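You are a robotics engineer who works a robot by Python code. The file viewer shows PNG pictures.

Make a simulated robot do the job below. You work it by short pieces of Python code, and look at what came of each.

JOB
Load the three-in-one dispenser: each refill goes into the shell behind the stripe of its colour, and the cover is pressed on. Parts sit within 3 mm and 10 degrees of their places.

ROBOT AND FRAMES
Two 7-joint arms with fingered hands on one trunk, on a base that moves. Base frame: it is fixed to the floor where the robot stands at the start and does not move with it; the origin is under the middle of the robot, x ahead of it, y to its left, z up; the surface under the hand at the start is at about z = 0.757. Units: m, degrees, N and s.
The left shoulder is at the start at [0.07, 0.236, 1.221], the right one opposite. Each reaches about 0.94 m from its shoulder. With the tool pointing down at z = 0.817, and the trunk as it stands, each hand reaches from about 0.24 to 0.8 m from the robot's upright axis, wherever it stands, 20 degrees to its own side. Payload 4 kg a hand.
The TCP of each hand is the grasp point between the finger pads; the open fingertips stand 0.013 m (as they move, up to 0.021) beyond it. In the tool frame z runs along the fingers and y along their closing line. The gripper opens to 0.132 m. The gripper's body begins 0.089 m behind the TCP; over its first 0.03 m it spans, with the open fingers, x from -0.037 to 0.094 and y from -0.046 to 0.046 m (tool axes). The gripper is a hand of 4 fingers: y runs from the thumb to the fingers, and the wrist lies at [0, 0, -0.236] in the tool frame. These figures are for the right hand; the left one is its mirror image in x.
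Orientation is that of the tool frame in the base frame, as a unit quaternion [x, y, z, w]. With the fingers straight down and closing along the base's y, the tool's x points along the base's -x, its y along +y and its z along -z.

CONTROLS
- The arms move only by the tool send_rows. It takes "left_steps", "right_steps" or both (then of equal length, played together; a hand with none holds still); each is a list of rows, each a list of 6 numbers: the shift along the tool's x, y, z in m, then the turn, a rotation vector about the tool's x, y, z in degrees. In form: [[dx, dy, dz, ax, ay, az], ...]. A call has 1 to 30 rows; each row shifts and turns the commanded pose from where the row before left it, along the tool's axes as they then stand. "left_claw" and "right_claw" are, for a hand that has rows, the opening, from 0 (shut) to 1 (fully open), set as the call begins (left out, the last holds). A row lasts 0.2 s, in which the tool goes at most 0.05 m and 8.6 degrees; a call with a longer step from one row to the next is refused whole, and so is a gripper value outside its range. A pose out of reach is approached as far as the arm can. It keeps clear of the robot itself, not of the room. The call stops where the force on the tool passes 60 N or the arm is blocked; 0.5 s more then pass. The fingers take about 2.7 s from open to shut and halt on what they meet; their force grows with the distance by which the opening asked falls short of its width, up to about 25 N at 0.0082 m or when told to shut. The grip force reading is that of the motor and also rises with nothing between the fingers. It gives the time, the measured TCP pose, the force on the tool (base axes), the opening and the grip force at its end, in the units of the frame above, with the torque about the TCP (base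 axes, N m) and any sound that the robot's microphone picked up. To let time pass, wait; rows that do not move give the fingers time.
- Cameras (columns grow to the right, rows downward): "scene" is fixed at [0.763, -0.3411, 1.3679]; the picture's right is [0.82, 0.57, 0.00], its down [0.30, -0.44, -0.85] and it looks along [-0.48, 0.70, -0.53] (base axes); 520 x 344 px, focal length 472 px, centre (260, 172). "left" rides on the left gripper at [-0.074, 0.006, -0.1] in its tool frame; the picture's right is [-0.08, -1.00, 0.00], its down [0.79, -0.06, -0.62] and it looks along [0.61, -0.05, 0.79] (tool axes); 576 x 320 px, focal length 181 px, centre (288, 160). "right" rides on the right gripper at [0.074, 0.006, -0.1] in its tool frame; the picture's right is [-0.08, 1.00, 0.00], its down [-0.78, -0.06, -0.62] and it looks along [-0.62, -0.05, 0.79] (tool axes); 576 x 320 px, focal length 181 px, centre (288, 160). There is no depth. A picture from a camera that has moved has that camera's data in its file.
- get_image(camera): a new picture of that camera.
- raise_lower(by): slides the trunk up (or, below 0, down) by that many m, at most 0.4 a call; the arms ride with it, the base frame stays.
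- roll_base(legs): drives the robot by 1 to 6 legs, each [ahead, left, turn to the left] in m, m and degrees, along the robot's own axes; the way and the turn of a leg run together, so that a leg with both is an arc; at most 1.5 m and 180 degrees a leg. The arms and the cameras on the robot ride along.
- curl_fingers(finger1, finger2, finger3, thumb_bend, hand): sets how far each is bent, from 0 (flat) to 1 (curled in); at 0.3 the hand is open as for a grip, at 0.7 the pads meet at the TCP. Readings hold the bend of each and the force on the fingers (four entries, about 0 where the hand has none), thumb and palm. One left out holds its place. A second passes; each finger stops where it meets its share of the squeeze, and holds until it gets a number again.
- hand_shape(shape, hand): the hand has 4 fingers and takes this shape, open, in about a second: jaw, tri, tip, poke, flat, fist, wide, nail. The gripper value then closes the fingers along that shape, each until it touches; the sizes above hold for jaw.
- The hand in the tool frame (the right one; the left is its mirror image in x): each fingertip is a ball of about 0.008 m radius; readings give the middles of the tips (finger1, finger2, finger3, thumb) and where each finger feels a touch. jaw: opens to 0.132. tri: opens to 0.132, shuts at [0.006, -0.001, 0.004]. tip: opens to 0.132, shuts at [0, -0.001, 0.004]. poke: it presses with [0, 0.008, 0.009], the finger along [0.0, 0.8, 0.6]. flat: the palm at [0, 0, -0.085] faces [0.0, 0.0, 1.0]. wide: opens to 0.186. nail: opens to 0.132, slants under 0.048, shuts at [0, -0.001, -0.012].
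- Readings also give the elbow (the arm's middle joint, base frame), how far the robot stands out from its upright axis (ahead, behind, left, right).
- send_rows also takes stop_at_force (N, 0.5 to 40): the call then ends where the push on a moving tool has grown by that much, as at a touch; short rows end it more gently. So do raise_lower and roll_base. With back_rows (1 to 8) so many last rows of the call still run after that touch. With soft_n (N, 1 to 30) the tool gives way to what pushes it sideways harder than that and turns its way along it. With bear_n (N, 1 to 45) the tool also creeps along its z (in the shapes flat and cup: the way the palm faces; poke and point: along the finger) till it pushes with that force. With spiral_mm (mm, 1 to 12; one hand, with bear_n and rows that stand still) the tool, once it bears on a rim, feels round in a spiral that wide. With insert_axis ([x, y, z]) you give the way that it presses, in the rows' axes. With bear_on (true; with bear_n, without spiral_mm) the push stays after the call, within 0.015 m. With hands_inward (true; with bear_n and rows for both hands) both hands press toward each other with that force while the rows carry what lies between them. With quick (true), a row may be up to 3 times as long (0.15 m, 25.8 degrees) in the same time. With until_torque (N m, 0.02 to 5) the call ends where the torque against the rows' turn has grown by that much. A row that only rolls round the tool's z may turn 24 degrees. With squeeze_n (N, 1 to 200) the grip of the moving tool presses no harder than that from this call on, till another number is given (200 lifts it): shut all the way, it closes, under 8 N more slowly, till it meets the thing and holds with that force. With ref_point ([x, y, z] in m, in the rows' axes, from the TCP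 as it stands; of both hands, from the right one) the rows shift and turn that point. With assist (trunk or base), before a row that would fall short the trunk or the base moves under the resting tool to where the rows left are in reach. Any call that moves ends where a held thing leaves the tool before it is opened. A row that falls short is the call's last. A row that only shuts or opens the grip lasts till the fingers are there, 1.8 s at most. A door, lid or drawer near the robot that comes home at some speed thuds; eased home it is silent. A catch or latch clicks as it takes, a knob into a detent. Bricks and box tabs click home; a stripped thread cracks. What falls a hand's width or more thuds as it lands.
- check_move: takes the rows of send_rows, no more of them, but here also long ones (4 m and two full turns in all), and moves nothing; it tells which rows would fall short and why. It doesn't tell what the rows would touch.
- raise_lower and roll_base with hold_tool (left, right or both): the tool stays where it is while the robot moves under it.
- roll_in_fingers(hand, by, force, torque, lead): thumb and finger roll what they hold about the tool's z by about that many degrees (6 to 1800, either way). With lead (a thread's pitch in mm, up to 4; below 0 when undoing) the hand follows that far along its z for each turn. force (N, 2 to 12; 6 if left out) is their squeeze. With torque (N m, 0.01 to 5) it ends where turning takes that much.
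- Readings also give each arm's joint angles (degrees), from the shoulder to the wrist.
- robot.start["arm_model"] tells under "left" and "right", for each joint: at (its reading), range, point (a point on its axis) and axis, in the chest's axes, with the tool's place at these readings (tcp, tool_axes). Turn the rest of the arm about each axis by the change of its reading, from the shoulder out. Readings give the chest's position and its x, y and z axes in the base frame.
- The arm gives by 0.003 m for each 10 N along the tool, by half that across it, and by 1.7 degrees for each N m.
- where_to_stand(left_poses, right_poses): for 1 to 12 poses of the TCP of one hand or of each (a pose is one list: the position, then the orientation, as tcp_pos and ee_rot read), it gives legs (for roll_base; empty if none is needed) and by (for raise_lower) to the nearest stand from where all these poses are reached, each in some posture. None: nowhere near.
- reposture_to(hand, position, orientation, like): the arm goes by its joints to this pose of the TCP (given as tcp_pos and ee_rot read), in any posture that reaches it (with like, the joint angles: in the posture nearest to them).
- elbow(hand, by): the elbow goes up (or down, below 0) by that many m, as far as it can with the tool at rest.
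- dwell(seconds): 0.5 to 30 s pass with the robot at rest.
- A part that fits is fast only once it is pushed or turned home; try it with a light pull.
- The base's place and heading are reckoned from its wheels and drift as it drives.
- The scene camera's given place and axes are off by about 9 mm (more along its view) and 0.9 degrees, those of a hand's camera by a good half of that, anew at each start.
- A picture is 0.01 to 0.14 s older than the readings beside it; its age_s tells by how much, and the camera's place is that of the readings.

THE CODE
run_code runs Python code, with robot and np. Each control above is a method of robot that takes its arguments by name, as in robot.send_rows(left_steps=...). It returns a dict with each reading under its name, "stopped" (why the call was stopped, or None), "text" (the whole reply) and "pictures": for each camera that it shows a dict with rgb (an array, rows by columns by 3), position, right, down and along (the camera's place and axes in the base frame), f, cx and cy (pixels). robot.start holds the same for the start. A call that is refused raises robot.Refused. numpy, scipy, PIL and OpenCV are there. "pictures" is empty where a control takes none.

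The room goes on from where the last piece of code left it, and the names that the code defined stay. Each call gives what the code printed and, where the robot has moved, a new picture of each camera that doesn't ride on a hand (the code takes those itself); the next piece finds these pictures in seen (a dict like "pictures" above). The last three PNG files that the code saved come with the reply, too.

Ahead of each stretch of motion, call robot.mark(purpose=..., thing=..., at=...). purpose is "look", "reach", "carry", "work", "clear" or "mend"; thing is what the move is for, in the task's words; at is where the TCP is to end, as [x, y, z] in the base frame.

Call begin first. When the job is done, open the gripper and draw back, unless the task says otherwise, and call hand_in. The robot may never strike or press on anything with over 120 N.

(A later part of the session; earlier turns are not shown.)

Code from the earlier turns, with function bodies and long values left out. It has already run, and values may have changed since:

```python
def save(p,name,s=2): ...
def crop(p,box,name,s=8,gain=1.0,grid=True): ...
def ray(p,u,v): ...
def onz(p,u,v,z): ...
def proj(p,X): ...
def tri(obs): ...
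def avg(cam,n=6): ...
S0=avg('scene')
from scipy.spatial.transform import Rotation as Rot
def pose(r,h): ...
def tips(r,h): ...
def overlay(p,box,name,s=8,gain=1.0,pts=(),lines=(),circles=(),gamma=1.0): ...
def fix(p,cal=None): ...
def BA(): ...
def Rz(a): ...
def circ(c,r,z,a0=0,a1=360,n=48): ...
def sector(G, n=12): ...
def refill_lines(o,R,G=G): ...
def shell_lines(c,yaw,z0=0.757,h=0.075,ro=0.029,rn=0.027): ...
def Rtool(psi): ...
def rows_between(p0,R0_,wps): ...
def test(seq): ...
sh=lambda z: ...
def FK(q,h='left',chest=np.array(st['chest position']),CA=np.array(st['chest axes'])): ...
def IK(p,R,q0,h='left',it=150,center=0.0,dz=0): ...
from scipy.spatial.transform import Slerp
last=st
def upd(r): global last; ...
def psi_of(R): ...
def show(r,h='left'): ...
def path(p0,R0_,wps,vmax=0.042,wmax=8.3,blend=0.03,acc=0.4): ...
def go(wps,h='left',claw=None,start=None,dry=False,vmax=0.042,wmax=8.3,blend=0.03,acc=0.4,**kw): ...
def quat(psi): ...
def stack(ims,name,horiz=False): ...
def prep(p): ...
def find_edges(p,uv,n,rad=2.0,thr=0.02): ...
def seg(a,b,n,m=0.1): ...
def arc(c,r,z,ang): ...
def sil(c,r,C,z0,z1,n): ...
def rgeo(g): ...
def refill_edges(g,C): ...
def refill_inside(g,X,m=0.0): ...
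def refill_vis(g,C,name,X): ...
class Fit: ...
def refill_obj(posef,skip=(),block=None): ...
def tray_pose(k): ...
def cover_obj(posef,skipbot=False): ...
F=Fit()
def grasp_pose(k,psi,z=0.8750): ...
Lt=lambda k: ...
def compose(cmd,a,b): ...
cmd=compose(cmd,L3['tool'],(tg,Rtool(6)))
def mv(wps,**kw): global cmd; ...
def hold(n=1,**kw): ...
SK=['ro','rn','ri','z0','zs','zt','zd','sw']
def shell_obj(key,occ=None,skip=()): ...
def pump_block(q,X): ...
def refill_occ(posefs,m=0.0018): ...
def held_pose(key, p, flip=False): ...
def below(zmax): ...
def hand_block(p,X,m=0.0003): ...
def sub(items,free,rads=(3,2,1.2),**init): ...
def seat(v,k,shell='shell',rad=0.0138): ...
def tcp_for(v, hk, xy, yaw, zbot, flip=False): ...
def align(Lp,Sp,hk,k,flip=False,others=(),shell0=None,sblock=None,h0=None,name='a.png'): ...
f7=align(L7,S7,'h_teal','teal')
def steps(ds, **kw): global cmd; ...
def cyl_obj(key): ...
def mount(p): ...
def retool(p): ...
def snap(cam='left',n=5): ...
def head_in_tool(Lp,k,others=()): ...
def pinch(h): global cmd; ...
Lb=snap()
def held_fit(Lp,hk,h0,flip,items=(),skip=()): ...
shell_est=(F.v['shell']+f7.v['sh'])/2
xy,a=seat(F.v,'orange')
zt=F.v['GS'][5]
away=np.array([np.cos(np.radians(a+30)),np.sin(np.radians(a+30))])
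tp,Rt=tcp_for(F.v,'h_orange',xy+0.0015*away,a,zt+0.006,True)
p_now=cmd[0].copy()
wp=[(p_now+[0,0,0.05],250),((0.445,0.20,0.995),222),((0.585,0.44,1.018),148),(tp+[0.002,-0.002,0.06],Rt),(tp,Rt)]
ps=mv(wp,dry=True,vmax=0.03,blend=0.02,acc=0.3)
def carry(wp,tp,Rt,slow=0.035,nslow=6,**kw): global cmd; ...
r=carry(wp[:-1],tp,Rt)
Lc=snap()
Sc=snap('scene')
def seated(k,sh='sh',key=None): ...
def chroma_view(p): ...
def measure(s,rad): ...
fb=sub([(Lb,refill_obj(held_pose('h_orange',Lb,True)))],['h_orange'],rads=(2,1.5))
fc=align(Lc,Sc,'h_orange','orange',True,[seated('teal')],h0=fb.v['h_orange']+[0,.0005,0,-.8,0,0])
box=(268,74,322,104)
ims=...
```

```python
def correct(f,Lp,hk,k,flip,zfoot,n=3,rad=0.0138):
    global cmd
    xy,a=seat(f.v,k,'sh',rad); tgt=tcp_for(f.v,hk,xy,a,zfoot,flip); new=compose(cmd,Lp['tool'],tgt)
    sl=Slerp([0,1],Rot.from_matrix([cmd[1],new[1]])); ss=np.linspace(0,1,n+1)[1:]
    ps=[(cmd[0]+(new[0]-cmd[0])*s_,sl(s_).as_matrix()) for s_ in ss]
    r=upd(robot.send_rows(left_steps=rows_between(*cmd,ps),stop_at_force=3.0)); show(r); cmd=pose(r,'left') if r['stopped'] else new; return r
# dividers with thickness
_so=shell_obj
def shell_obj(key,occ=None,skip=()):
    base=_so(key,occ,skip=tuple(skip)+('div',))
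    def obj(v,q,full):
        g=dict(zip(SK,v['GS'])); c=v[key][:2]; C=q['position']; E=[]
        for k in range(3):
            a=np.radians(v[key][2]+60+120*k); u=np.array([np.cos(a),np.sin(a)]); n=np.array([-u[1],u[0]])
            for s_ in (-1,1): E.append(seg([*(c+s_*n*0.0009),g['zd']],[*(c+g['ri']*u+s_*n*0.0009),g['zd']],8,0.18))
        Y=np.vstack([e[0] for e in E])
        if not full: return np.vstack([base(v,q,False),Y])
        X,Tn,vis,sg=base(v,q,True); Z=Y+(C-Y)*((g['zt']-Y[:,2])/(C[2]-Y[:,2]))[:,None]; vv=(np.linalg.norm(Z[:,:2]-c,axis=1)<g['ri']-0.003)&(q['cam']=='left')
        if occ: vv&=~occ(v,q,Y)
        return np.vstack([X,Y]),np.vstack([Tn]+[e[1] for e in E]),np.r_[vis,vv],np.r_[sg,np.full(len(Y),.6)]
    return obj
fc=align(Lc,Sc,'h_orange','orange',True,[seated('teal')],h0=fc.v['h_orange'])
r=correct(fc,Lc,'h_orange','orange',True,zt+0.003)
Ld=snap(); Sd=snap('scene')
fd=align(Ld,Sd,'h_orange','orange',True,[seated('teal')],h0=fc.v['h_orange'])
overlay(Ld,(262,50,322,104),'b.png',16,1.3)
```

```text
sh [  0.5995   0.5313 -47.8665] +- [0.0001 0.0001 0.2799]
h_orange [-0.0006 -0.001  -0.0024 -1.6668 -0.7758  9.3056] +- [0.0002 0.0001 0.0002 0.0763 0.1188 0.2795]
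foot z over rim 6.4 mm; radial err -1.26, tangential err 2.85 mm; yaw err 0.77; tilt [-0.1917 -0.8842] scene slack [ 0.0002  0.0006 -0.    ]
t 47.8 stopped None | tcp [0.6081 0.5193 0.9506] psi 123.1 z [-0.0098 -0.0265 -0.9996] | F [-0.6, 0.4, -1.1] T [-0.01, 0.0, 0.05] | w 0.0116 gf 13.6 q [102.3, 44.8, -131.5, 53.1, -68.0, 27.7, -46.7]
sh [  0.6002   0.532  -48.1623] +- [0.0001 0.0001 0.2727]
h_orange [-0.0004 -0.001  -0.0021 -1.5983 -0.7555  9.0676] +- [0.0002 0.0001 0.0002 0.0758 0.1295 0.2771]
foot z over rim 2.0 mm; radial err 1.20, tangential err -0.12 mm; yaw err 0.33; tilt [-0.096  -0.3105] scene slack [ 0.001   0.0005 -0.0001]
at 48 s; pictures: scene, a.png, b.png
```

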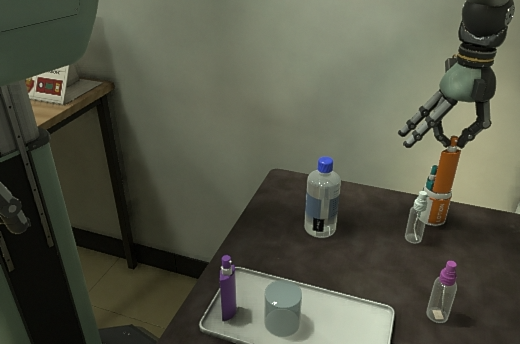

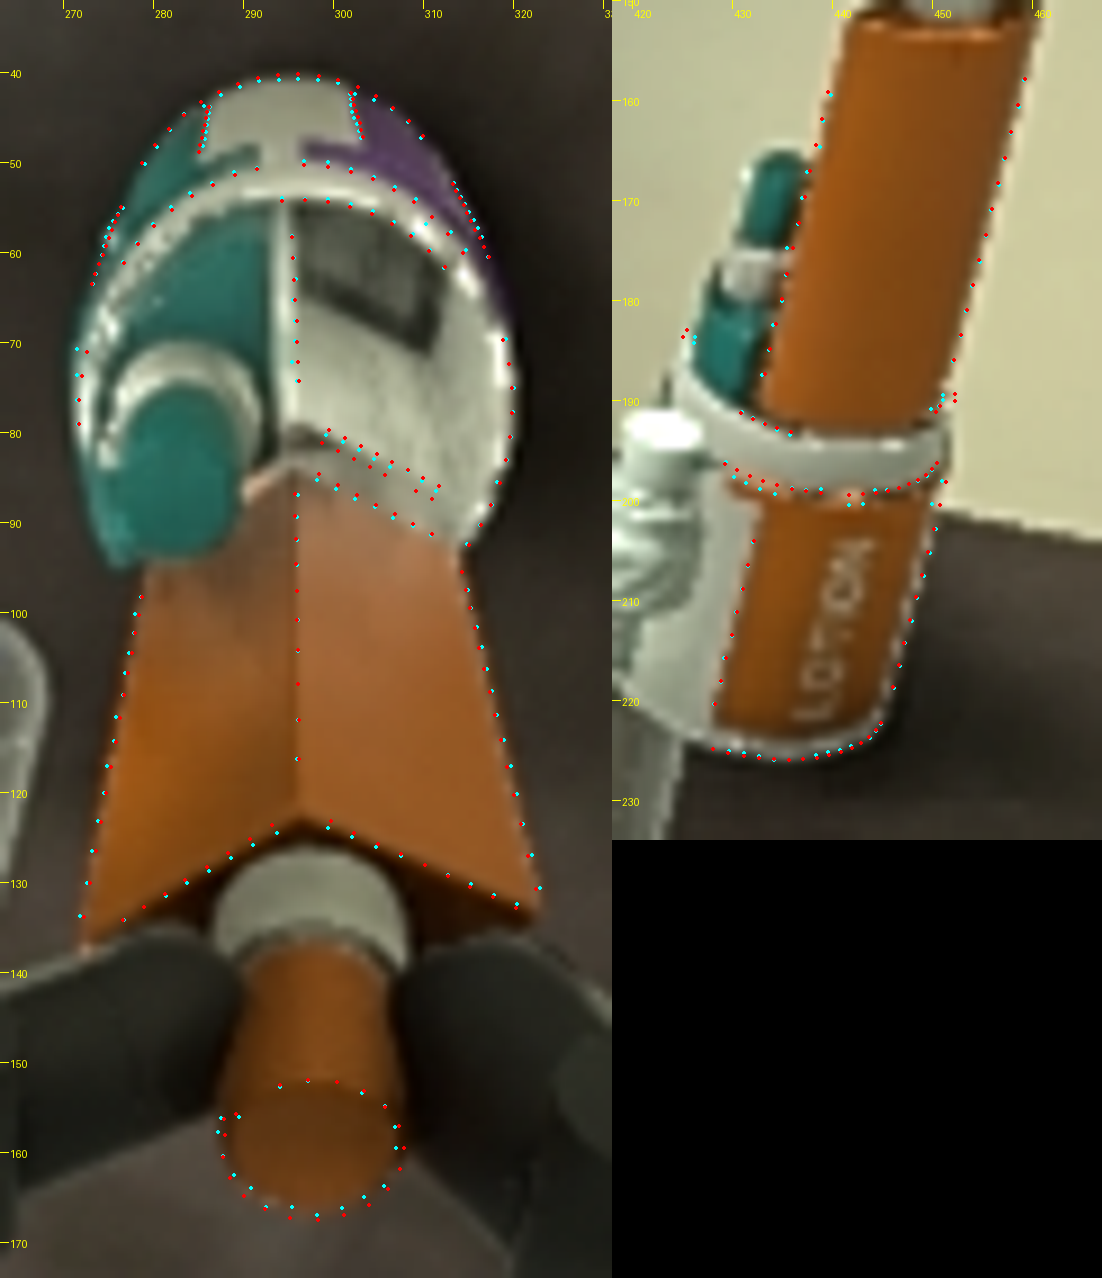

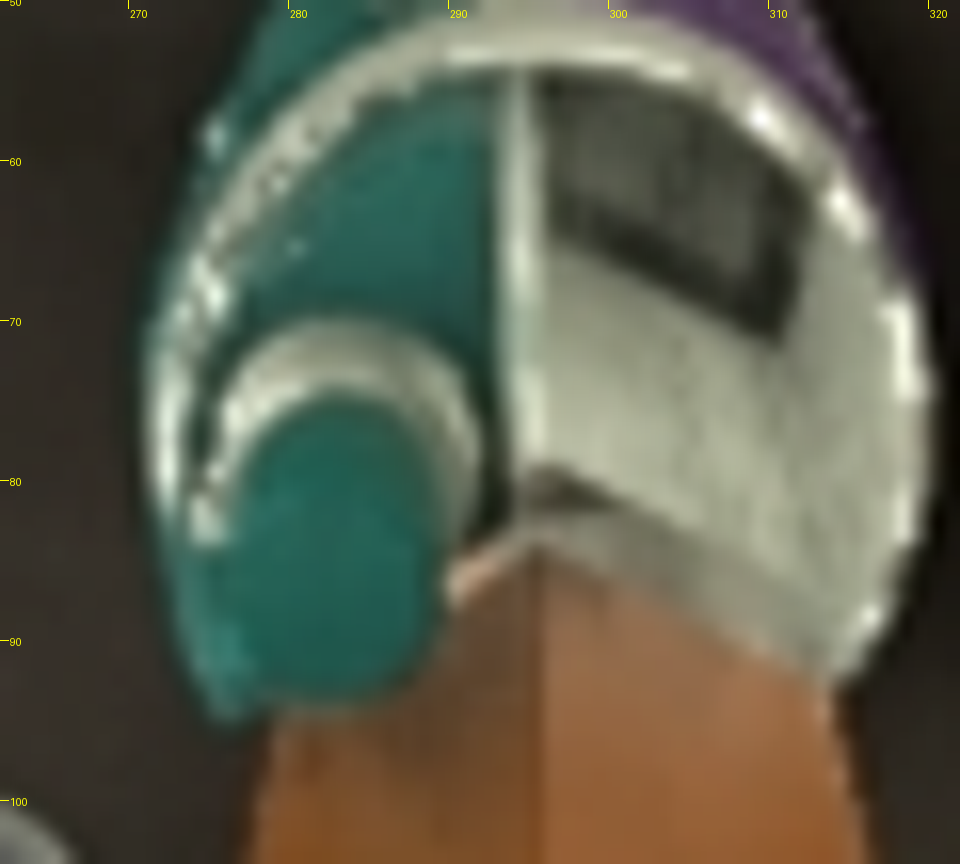

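```python
xy,a=seat(fd.v,'orange','sh'); corr=Rz(a)@np.array([-0.0014,-0.0001,0])
r=steps([corr,[0,0,-.0005]]+[[0,0,-.0015]]*8,stop_at_force=3.0); print(r.get('left_touch'))
Le=snap(); Se=snap('scene')
stack([overlay(fix(Le),(250,45,345,175),None,8,1.3),overlay(fix(Se),(400,110,470,230),None,8,1.2)],'a.png',True)
```

```text
t 50.2 stopped None | tcp [0.6082 0.519  0.937 ] psi 123.1 z [-0.0098 -0.0265 -0.9996] | F [0.2, 0.6, -0.5] T [0.0, -0.02, -0.01] | w 0.0116 gf 14.5 q [100.7, 44.7, -131.1, 52.8, -66.8, 27.3, -46.3]
[None, [0.0001, 0.0063, 0.0041], None, [0.0003, -0.0075, 0.0027]]
at 50 s; pictures: scene, a.png
```

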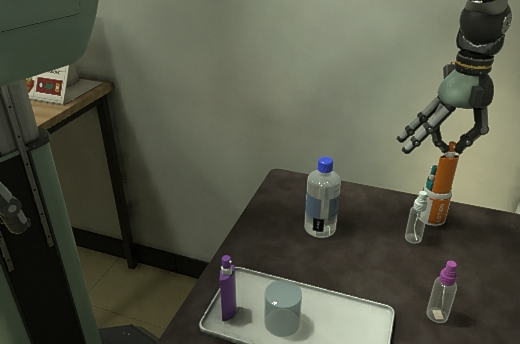

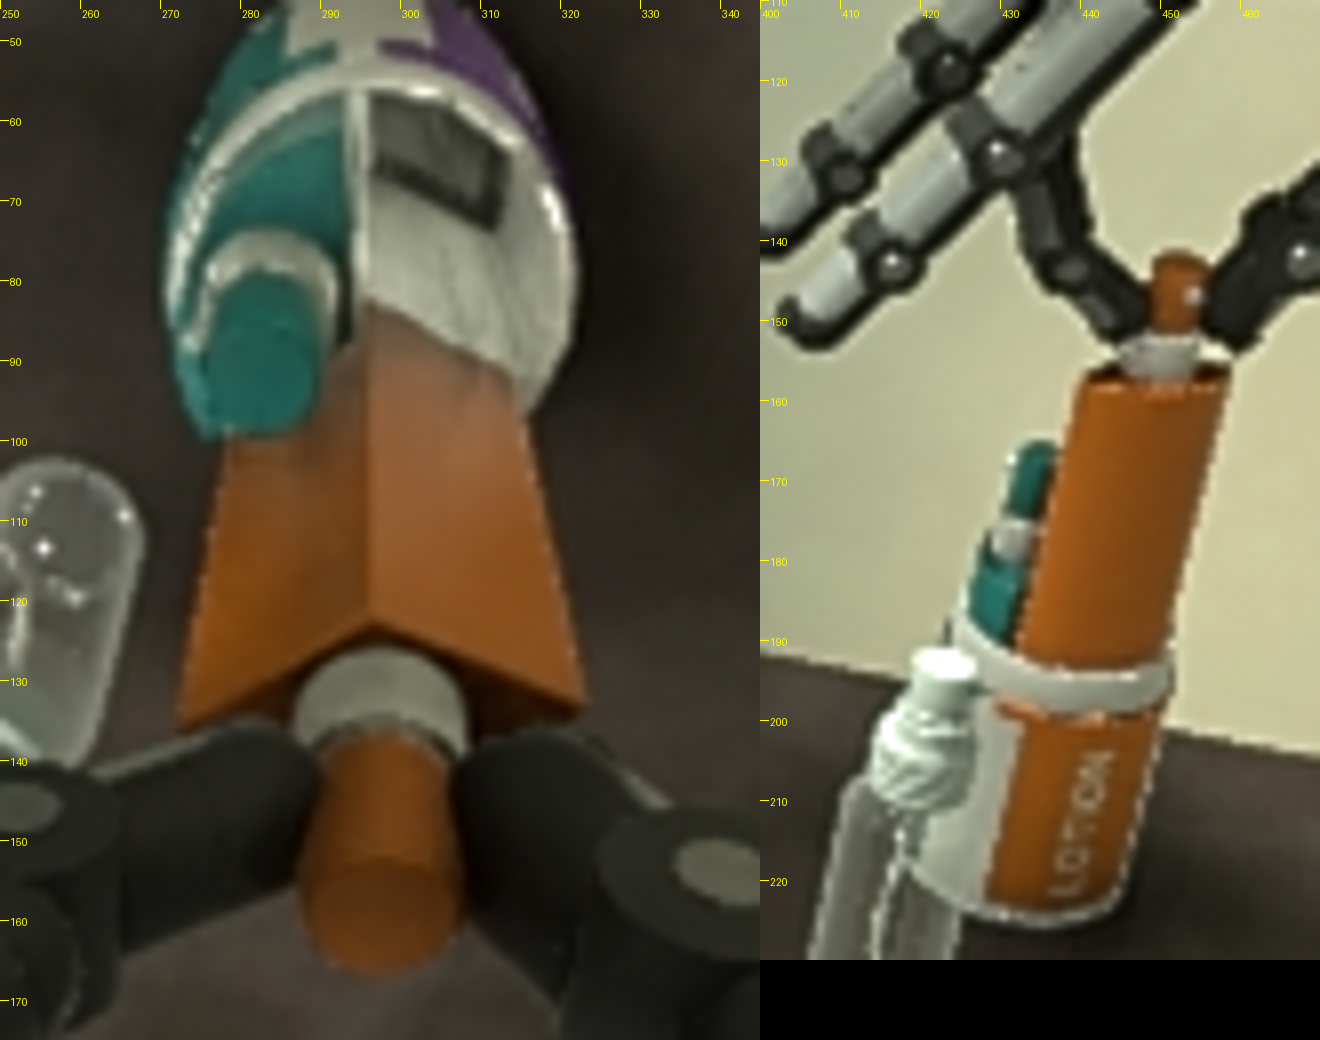

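```python
z=pose(last,'left')[0][2]; D=z-0.877; n=12
r=steps([[0,0,-D/n]]*n+[[0,0,-.0012]]*7,stop_at_force=2.5); print(r.get('left_touch'),r['left_fingertips']); print(r['text'][:250])
Lf=snap(); Sf=snap('scene')
stack([overlay(fix(Lf),(245,55,350,175),None,8,1.3),overlay(fix(Sf),(395,140,475,240),None,9,1.2)],'a.png',True)
```

```text
t 54.4 stopped stopped in row 18 (left hand): the force on the tool changed by as much as was asked; the commanded pose now lies on the row's line, as far along as the tool got | tcp [0.607  0.5195 0.8722] psi 123.0 z [-0.0161 -0.0254 -0.9995] | F [0.2, -0.6, 1.1] T [0.01, 0.03, 0.04] | w 0.0105 gf 13.9 q [89.5, 42.5, -124.5, 44.9, -64.1, 25.2, -49.1]
[None, [0.0001, 0.0063, 0.0052], None, [-0.0004, -0.0066, 0.0031]] [[-0.024, 0.0782, 0.0033], [-0.0002, 0.0113, 0.0053], [0.0226, 0.0776, 0.003], [-0.0006, -0.0138, 0.0034]]
time_s: 54.4
left_tcp_pos: [0.607, 0.5195, 0.8722]
left_ee_rot: [0.879, -0.477, -0.001, 0.015]
left_force: [0.2, -0.6, 1.1]
left_wrist_torque: [0.01, 0.03, 0.04]
left_gripper_width: 0.0105
left_finger_force: 13.9
left_shape: tip
left_bend: [0.26, 0.6
at 54 s; pictures: scene, a.png
```

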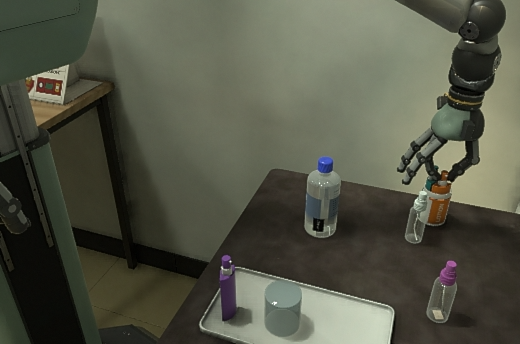

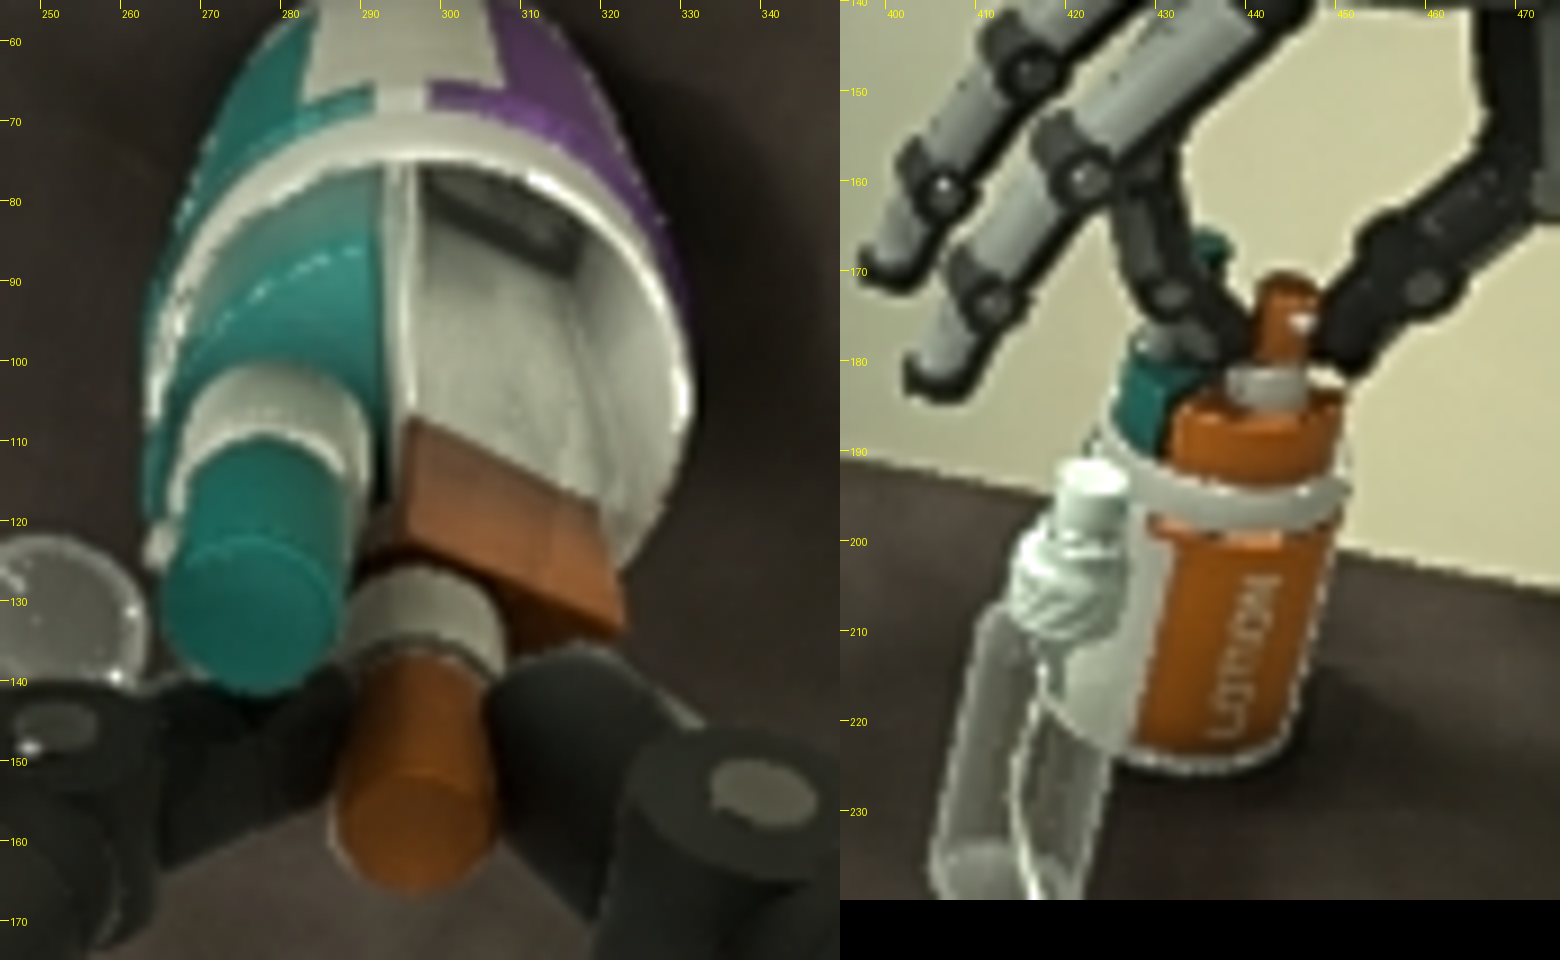

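```python
xy,a=seat(fc.v,'orange','sh'); c_=compose((tp,Rt),Lc['tool'],tcp_for(fc.v,'h_orange',xy,a,zt+0.003,True))
cmd=(np.array([*(c_[0]+corr)[:2],pose(last,'left')[0][2]]),c_[1]); print(cmd[0],cmd[1][:,2],psi_of(cmd[1]))
def steps(ds,**kw):
    global cmd
    rows=[[float(x) for x in (*(cmd[1].T@np.array(d,float)),0,0,0)] for d in ds]
    r=upd(robot.send_rows(left_steps=rows,**kw)); show(r); p=cmd[0]+np.sum(ds,0)
    if r['stopped'] or 'bear_n' in kw: p[2]=r['left_tcp_pos'][2]
    cmd=(p,cmd[1]); return r
p_now=cmd[0].copy(); psi_p=5.85; Rp=Rtool(psi_p); tg=np.array([*F.v['purple'][:2],0.8742])+Rp[:,1]*0.0015
wp=[(p_now+[0,0,0.055],cmd[1]),((0.585,0.46,0.985),102),((0.44,0.135,0.98),20),(tg+[0,0,0.065],psi_p),(tg,psi_p)]
ps=mv(wp,dry=True,vmax=0.035,blend=0.025,acc=0.3)
print([(*np.round(p,3).tolist(),round(psi_of(R))) for p,R in ps])
robot.mark(purpose='clear',thing='orange refill',at=[float(x) for x in p_now+[0,0,0.055]])
r=hold(1,left_claw=0.25); print(r['left_fingertips'])
robot.mark(purpose='reach',thing='purple refill',at=[float(x) for x in tg])
r=mv(wp,vmax=0.035,blend=0.025,acc=0.3); print(r['left_fingertips'])
Lg=snap(); Sg=snap('scene')
f,h=head_in_tool(Lg,'purple')
stack([f.draw(Lg,box=(240,75,355,190),sc=8,gain=1.3),overlay(fix(Sg),(400,155,470,240),None,10,1.2)],'a.png',True)
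```

```text
[0.6072 0.5208 0.8722] [-0.015  -0.0242 -0.9996] 122.88783665192996
21 rows; every row is in reach
left fingertips at the last pose, as now bent (base frame): [[0.427, 0.156, 0.871], [0.411, 0.087, 0.869], [0.381, 0.151, 0.871], [0.413, 0.062, 0.871]]
[(0.607, 0.521, 0.883, 123), (0.607, 0.521, 0.903, 123), (0.605, 0.514, 0.931, 121), (0.597, 0.492, 0.954, 113), (0.588, 0.468, 0.976, 105), (0.576, 0.44, 0.985, 97), (0.562, 0.409, 0.984, 89), (0.548, 0.377, 0.984, 81), (0.534, 0.346, 0.983, 73), (0.52, 0.314, 0.983, 65), (0.506, 0.283, 0.982, 57), (0.492, 0.251, 0.982, 49), (0.478, 0.22, 0.981, 41), (0.464, 0.189, 0.981, 34), (0.45, 0.157, 0.98, 26), (0.436, 0.128, 0.973, 18), (0.424, 0.101, 0.956, 12), (0.414, 0.081, 0.934, 6), (0.412, 0.077, 0.905, 6), (0.412, 0.077, 0.885, 6), (0.412, 0.077, 0.874, 6)]
t 56.1 stopped None | tcp [0.6061 0.5193 0.8724] psi 123.0 z [-0.0161 -0.0254 -0.9995] | F [-0.7, -0.1, -0.9] T [0.0, 0.02, 0.0] | w 0.0331 gf 0.0 q [89.6, 42.7, -124.5, 45.2, -64.1, 25.1, -49.1]
[[-0.0236, 0.0979, -0.0081], [-0.0004, 0.024, 0.0046], [0.0223, 0.0984, -0.0078], [0.0001, -0.0257, 0.0033]]
t 61.3 stopped None | tcp [0.4115 0.0761 0.8764] psi 5.8 z [ 0.  0. -1.] | F [0.0, -0.1, -0.6] T [-0.03, 0.0, 0.01] | w 0.0338 gf 0.1 q [96.2, 19.2, -120.1, 114.3, -61.9, -5.9, -82.0]
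[[-0.0232, 0.1032, -0.0119], [-0.0004, 0.024, 0.0046], [0.0232, 0.1011, -0.0118], [0.0001, -0.0257, 0.0033]]
purple [0.4135 0.0762 5.1507] +- [0.0001 0.0001 0.3938]
ztop [0.8796] +- [0.0003]
head in tool mm [-1.8633 -0.5399  5.5861]
at 61 s; pictures: scene, a.png
```

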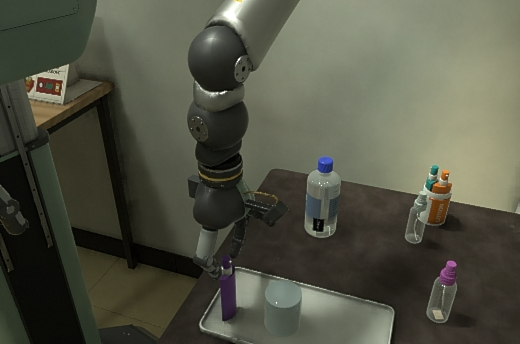

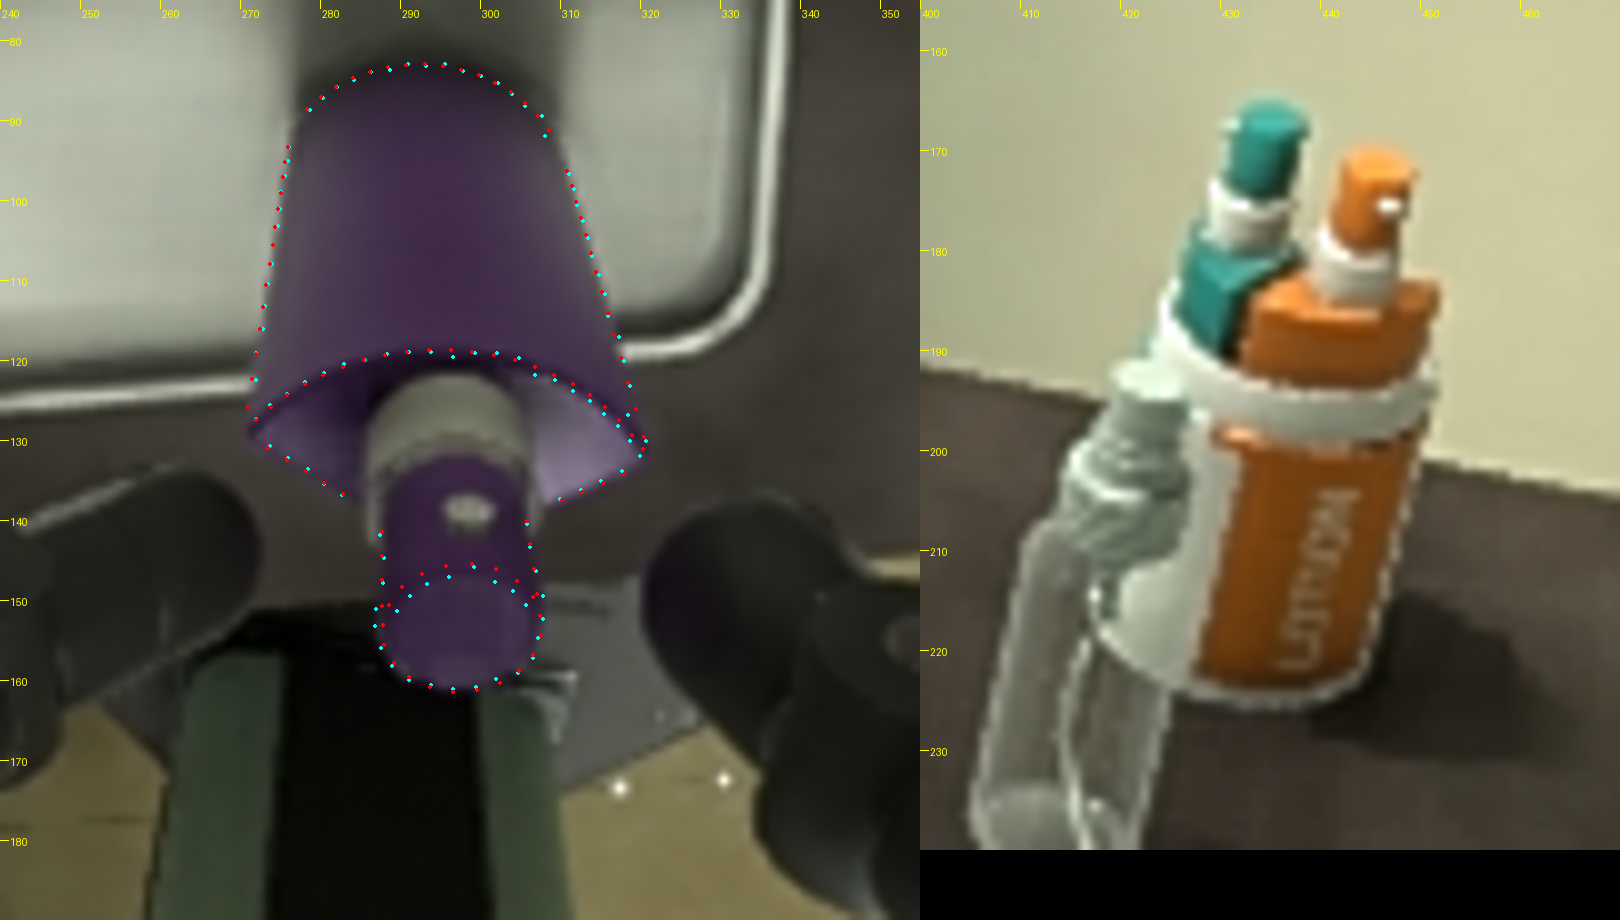

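```python
r=pinch(h)
Lh=snap(); f=held_fit(Lh,'h_purple',[-.0005,-.002,-.0038,0,0,0],False); f.draw(Lh,box=(240,75,355,190),sc=8,gain=1.6).save('a.png')
```

```text
t 63.2 stopped None | tcp [0.413  0.0777 0.8747] psi 5.8 z [ 0.  0. -1.] | F [0.3, 0.2, -0.3] T [0.01, -0.01, 0.01] | w 0.0103 gf 14.2 q [96.1, 19.4, -120.3, 114.0, -61.7, -6.0, -82.5]
[[-0.0225, 0.0928, -0.0039], [0.0001, 0.0115, 0.0055], [0.0228, 0.0894, -0.0015], [-0.0006, -0.0146, 0.0035]] [0.0, 11.9, 0.1, 0.0, 11.9, 0.1] [None, [-0.0004, 0.006, 0.0039], None, [0.0002, -0.0069, 0.0027]]
h_purple [-0.0004 -0.0004 -0.0036 -2.5918  0.2894  2.0941] +- [0.0002 0.0001 0.0004 0.0802 0.1901 0.6187]
at 63 s; pictures: scene, a.png
```

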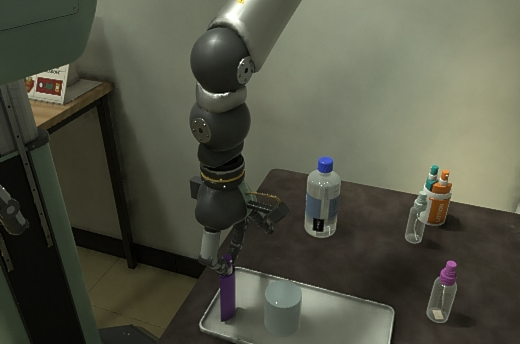

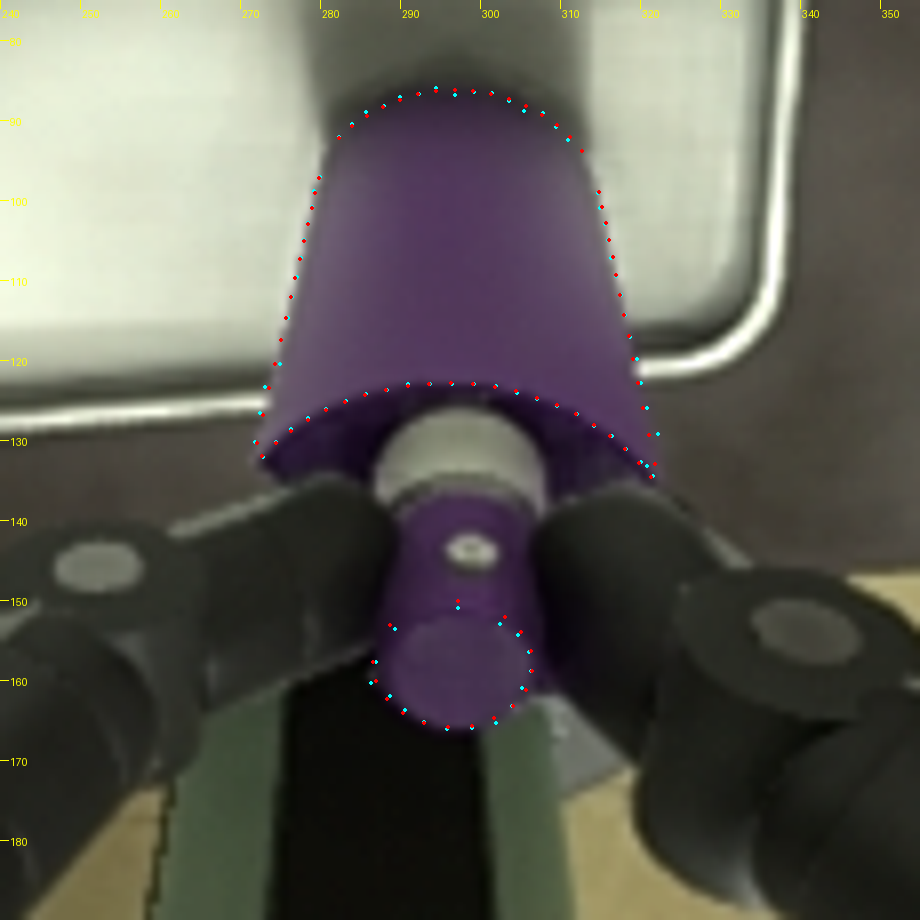

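```python
F.v['shell']=np.array([0.5995,0.5320,-48.0])
xy,a=seat(F.v,'purple',rad=0.0138+0.0025)
tp,Rt=tcp_for(F.v,'h_purple',xy,a,zt+0.006); print(xy,a,tp,psi_of(Rt),Rt[:,2])
p_now=cmd[0].copy()
wp=[(p_now+[0,0,0.05],5.85),((0.445,0.145,0.995),16),((0.575,0.47,1.022),60),(tp+[0.001,0.003,0.068],Rt)]
ps=mv(wp+[(tp+[0,0,.03],Rt)],dry=True,vmax=0.03,blend=0.02,acc=0.33)
print([(*np.round(p,3).tolist(),round(psi_of(R))) for p,R in ps])
```

```text
[0.6045 0.5475] 72.0 [0.6044 0.5479 0.9534] 69.90007877602227 [-0.0411  0.0195 -0.999 ]
23 rows; every row is in reach
left fingertips at the last pose, as now bent (base frame): [[0.524, 0.6, 0.992], [0.593, 0.551, 0.979], [0.511, 0.556, 0.989], [0.616, 0.542, 0.98]]
[(0.414, 0.079, 0.882, 6), (0.414, 0.079, 0.902, 6), (0.417, 0.086, 0.929, 7), (0.426, 0.104, 0.95, 10), (0.435, 0.123, 0.971, 13), (0.444, 0.144, 0.99, 16), (0.455, 0.169, 0.997, 19), (0.466, 0.197, 0.999, 23), (0.477, 0.225, 1.002, 27), (0.488, 0.253, 1.004, 31), (0.499, 0.28, 1.006, 34), (0.51, 0.308, 1.009, 38), (0.521, 0.336, 1.011, 42), (0.533, 0.364, 1.013, 46), (0.544, 0.392, 1.015, 49), (0.555, 0.419, 1.018, 53), (0.566, 0.447, 1.02, 57), (0.577, 0.475, 1.022, 61), (0.587, 0.503, 1.022, 64), (0.598, 0.531, 1.022, 67), (0.605, 0.549, 1.011, 70), (0.605, 0.549, 0.993, 70), (0.604, 0.548, 0.983, 70)]
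at 63 s; pictures: scene
```

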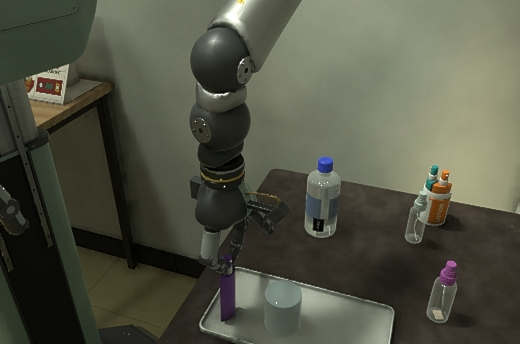

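```python
robot.mark(purpose='carry',thing='purple refill',at=[float(tp[0]),float(tp[1]),0.873])
r=carry(wp,tp,Rt,slow=0.05,nslow=7); print(r['left_fingertips'],r.get('left_touch'))
Li=snap(); Si=snap('scene')
oth=[seated('teal'),seated('orange')]
fi=align(Li,Si,'h_purple','purple',False,oth)
overlay(fix(Li),(250,55,345,175),'b.png',9,1.5)
```

```text
30 rows
t 70.2 stopped None | tcp [0.6028 0.5472 0.9537] psi 70.0 z [-0.0426  0.019  -0.9989] | F [-0.3, 0.3, -0.8] T [-0.02, -0.01, 0.04] | w 0.0103 gf 13.3 q [100.0, 42.5, -131.4, 45.3, -71.9, 28.1, -105.8]
[[-0.0224, 0.0814, 0.0022], [0.0001, 0.0115, 0.0055], [0.0229, 0.0768, 0.0035], [-0.0006, -0.0146, 0.0035]] [None, [-0.0001, 0.006, 0.0054], None, [-0.0001, -0.0073, 0.0035]]
sh [  0.5986   0.5314 -48.2594] +- [0.0001 0.0001 0.4863]
h_purple [ 0.0003 -0.0005 -0.003  -2.8348  1.0478  1.0945] +- [0.0001 0.0001 0.0002 0.0828 0.1041 0.452 ]
foot z over rim 7.0 mm; radial err 3.12, tangential err 0.17 mm; yaw err -0.60; tilt [0.6669 0.0461] scene slack [-0.      0.0002 -0.    ]
at 70 s; pictures: scene, a.png, b.png
```

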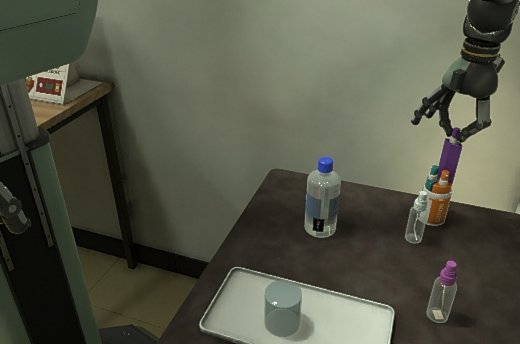

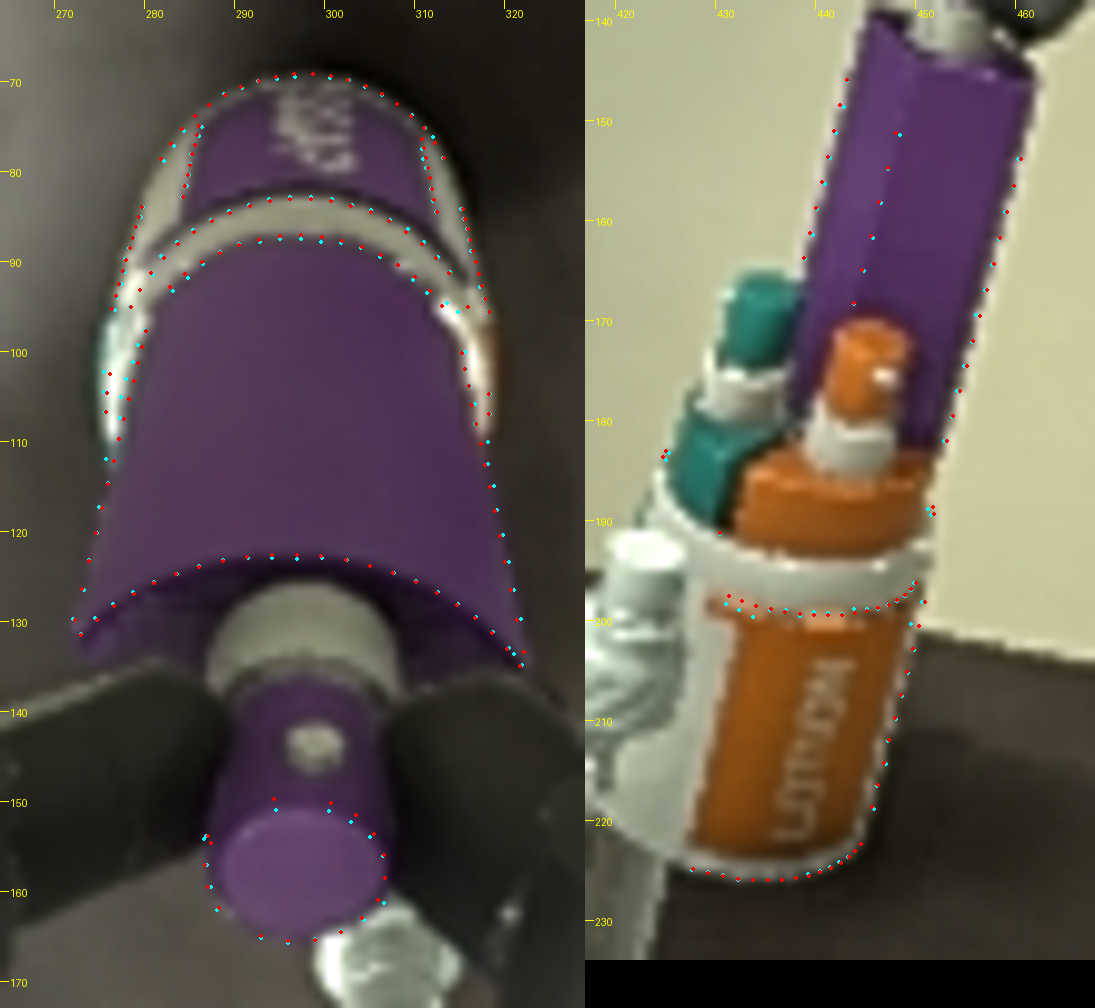

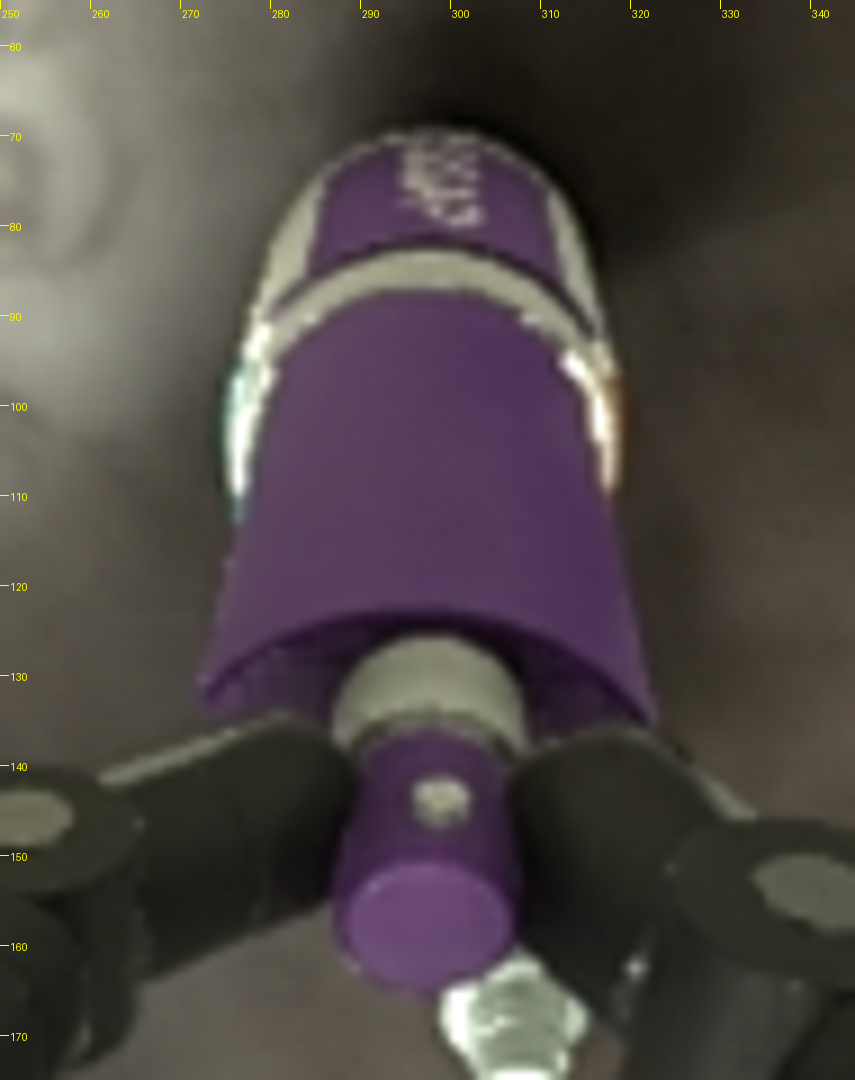

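```python
r=correct(fi,Li,'h_purple','purple',False,zt+0.0035)
Lj=snap(); Sj=snap('scene')
fj=align(Lj,Sj,'h_purple','purple',False,oth,h0=(F.v['h_purple']+fi.v['h_purple'])/2,shell0=fi.v['sh'])
overlay(Lj,(268,62,326,112),'b.png',16,1.5)
```

```text
t 71.1 stopped None | tcp [0.6018 0.5419 0.949 ] psi 70.5 z [-0.0389  0.0239 -0.999 ] | F [-0.4, 0.5, -0.4] T [-0.02, 0.0, 0.01] | w 0.0103 gf 13.8 q [100.2, 43.7, -130.1, 48.2, -71.5, 25.9, -103.7]
sh [  0.598    0.5306 -48.2437] +- [0.0001 0.0001 0.4949]
h_purple [ 0.0002 -0.0007 -0.0029 -2.262   0.0504  1.1795] +- [0.0002 0.0001 0.0002 0.0958 0.1196 0.5148]
foot z over rim 3.1 mm; radial err 0.83, tangential err 1.23 mm; yaw err -0.08; tilt [-0.5423 -0.1872] scene slack [-0.001   0.0004 -0.    ]
at 71 s; pictures: scene, a.png, b.png
```

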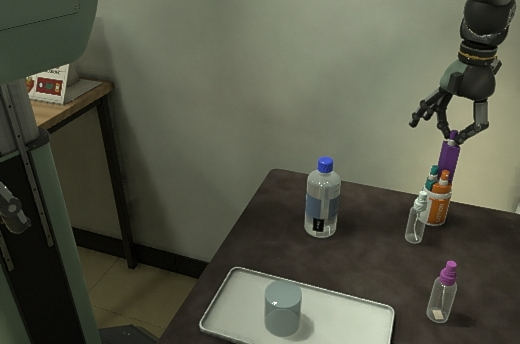

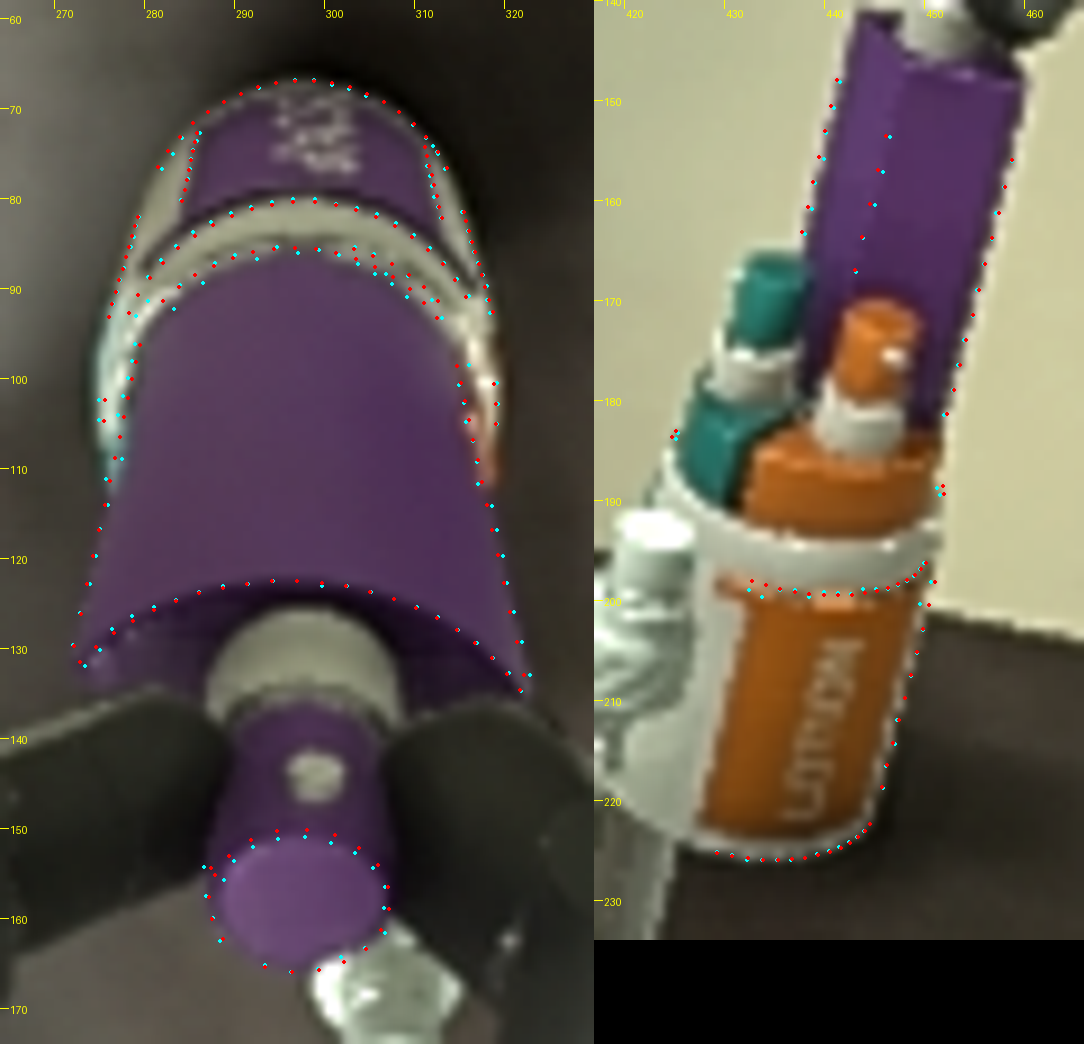

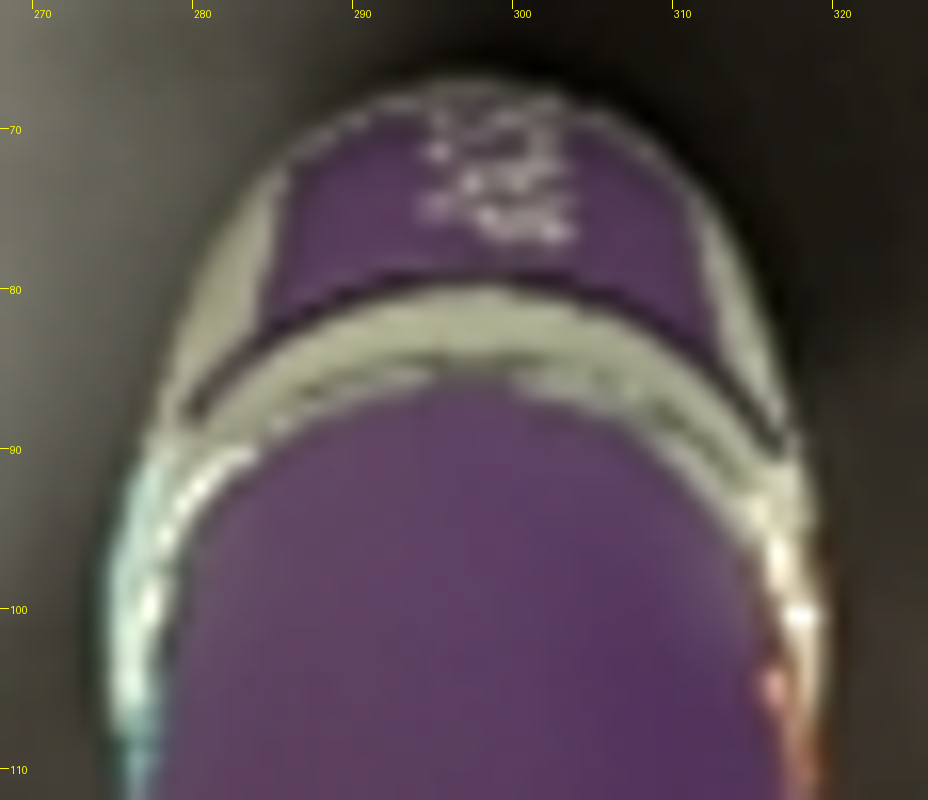

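```python
box=(268,76,326,140)
def chim(p): return {**p,'rgb':np.clip((chroma_view(p)['rgb']-128)*2.5+128,0,255)}
stack([overlay(p,box,None,9,1.7) for p in (Lh,Li,Lj)],'a.png',True)
stack([overlay(chim(p),box,None,9,1.0) for p in (Lh,Li,Lj)],'b.png',True)
def purp(p): a=p['rgb'].astype(float); return (a[...,0]+a[...,2])/2-a[...,1]
for nm,p in (('h',Lh),('i',Li),('j',Lj)):
    P=purp(p); print(nm)
    print(' col297',np.round(P[80:93,295:299].mean(1)).astype(int))
    for v in (98,106,114,122):
        print(' row',v,np.round(P[v,271:283]).astype(int),np.round(P[v,311:324]).astype(int))
stack([overlay(p,(418,158,462,228),None,10,1.2) for p in (S0,Sg,Si,Sj)],'c.png',True)
```

```text
h
 col297 [-4 -5 -4 -4 -3  0  4  9 11 12 13 13 15]
 row 98 [-8 -8 -8 -8 -8 -8 -8 -6 -2  3  6  8] [  6   4   1  -3  -6  -8  -9 -10 -10 -10 -10  -9 -10]
 row 106 [-8 -9 -8 -8 -8 -7 -4  4  8 10 12 12] [ 12  11   9   6   3  -2  -7  -8 -10  -8  -8  -8  -8]
 row 114 [ -8 -10  -9  -8  -4   2   8  11  12  12  12  14] [16 15 14 14 13 10  5  0 -5 -7 -6 -7 -6]
 row 122 [-4 -3  0  4  8 12 12 12 13 13 14 16] [18 18 18 17 16 16 16 12  6  0 -4 -4 -4]
i
 col297 [16 11  2 -6 -8 -8 -2  8 15 19 20 20 20]
 row 98 [ -2  -2  -2  -6 -10 -14 -13 -10  -4   5  12  16] [20 18 12  4 -4 -6 -4  0  0 -1 -1 -1 -1]
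 row 106 [ -2  -2  -4  -7  -9 -10  -4   4  12  16  17  18] [22 20 20 18 14  6 -1 -2 -2 -1 -1  0 -1]
 row 114 [-2 -2 -2  0  4  8 14 16 16 18 18 18] [22 22 22 23 22 20 16 10  4  0  0 -1 -2]
 row 122 [-1  0  4  9 14 16 17 17 17 19 19 18] [22 22 22 22 22 22 21 20 15  8  3  0  0]
j
 col297 [ -4  -9 -11 -10  -6   1  10  18  20  21  21  21  20]
 row 98 [ -2  -2  -4 -10 -14 -14 -10  -7  -1   8  14  16] [18 17 14 10  4 -4 -6 -5 -2  0  0  0  0]
 row 106 [ -2  -1  -4  -7 -12 -14 -10   2  12  17  18  19] [23 23 22 22 18 13  6  0 -1 -1  0  0  0]
 row 114 [-2 -1 -1  2  6 12 16 18 18 19 19 20] [24 24 24 23 22 20 18 11  5  1  0 -2 -1]
 row 122 [-1  0  5 12 17 18 19 19 20 20 20 20] [23 24 23 22 22 22 22 20 15  9  3  0 -2]
at 71 s; pictures: a.png, b.png, c.png
```

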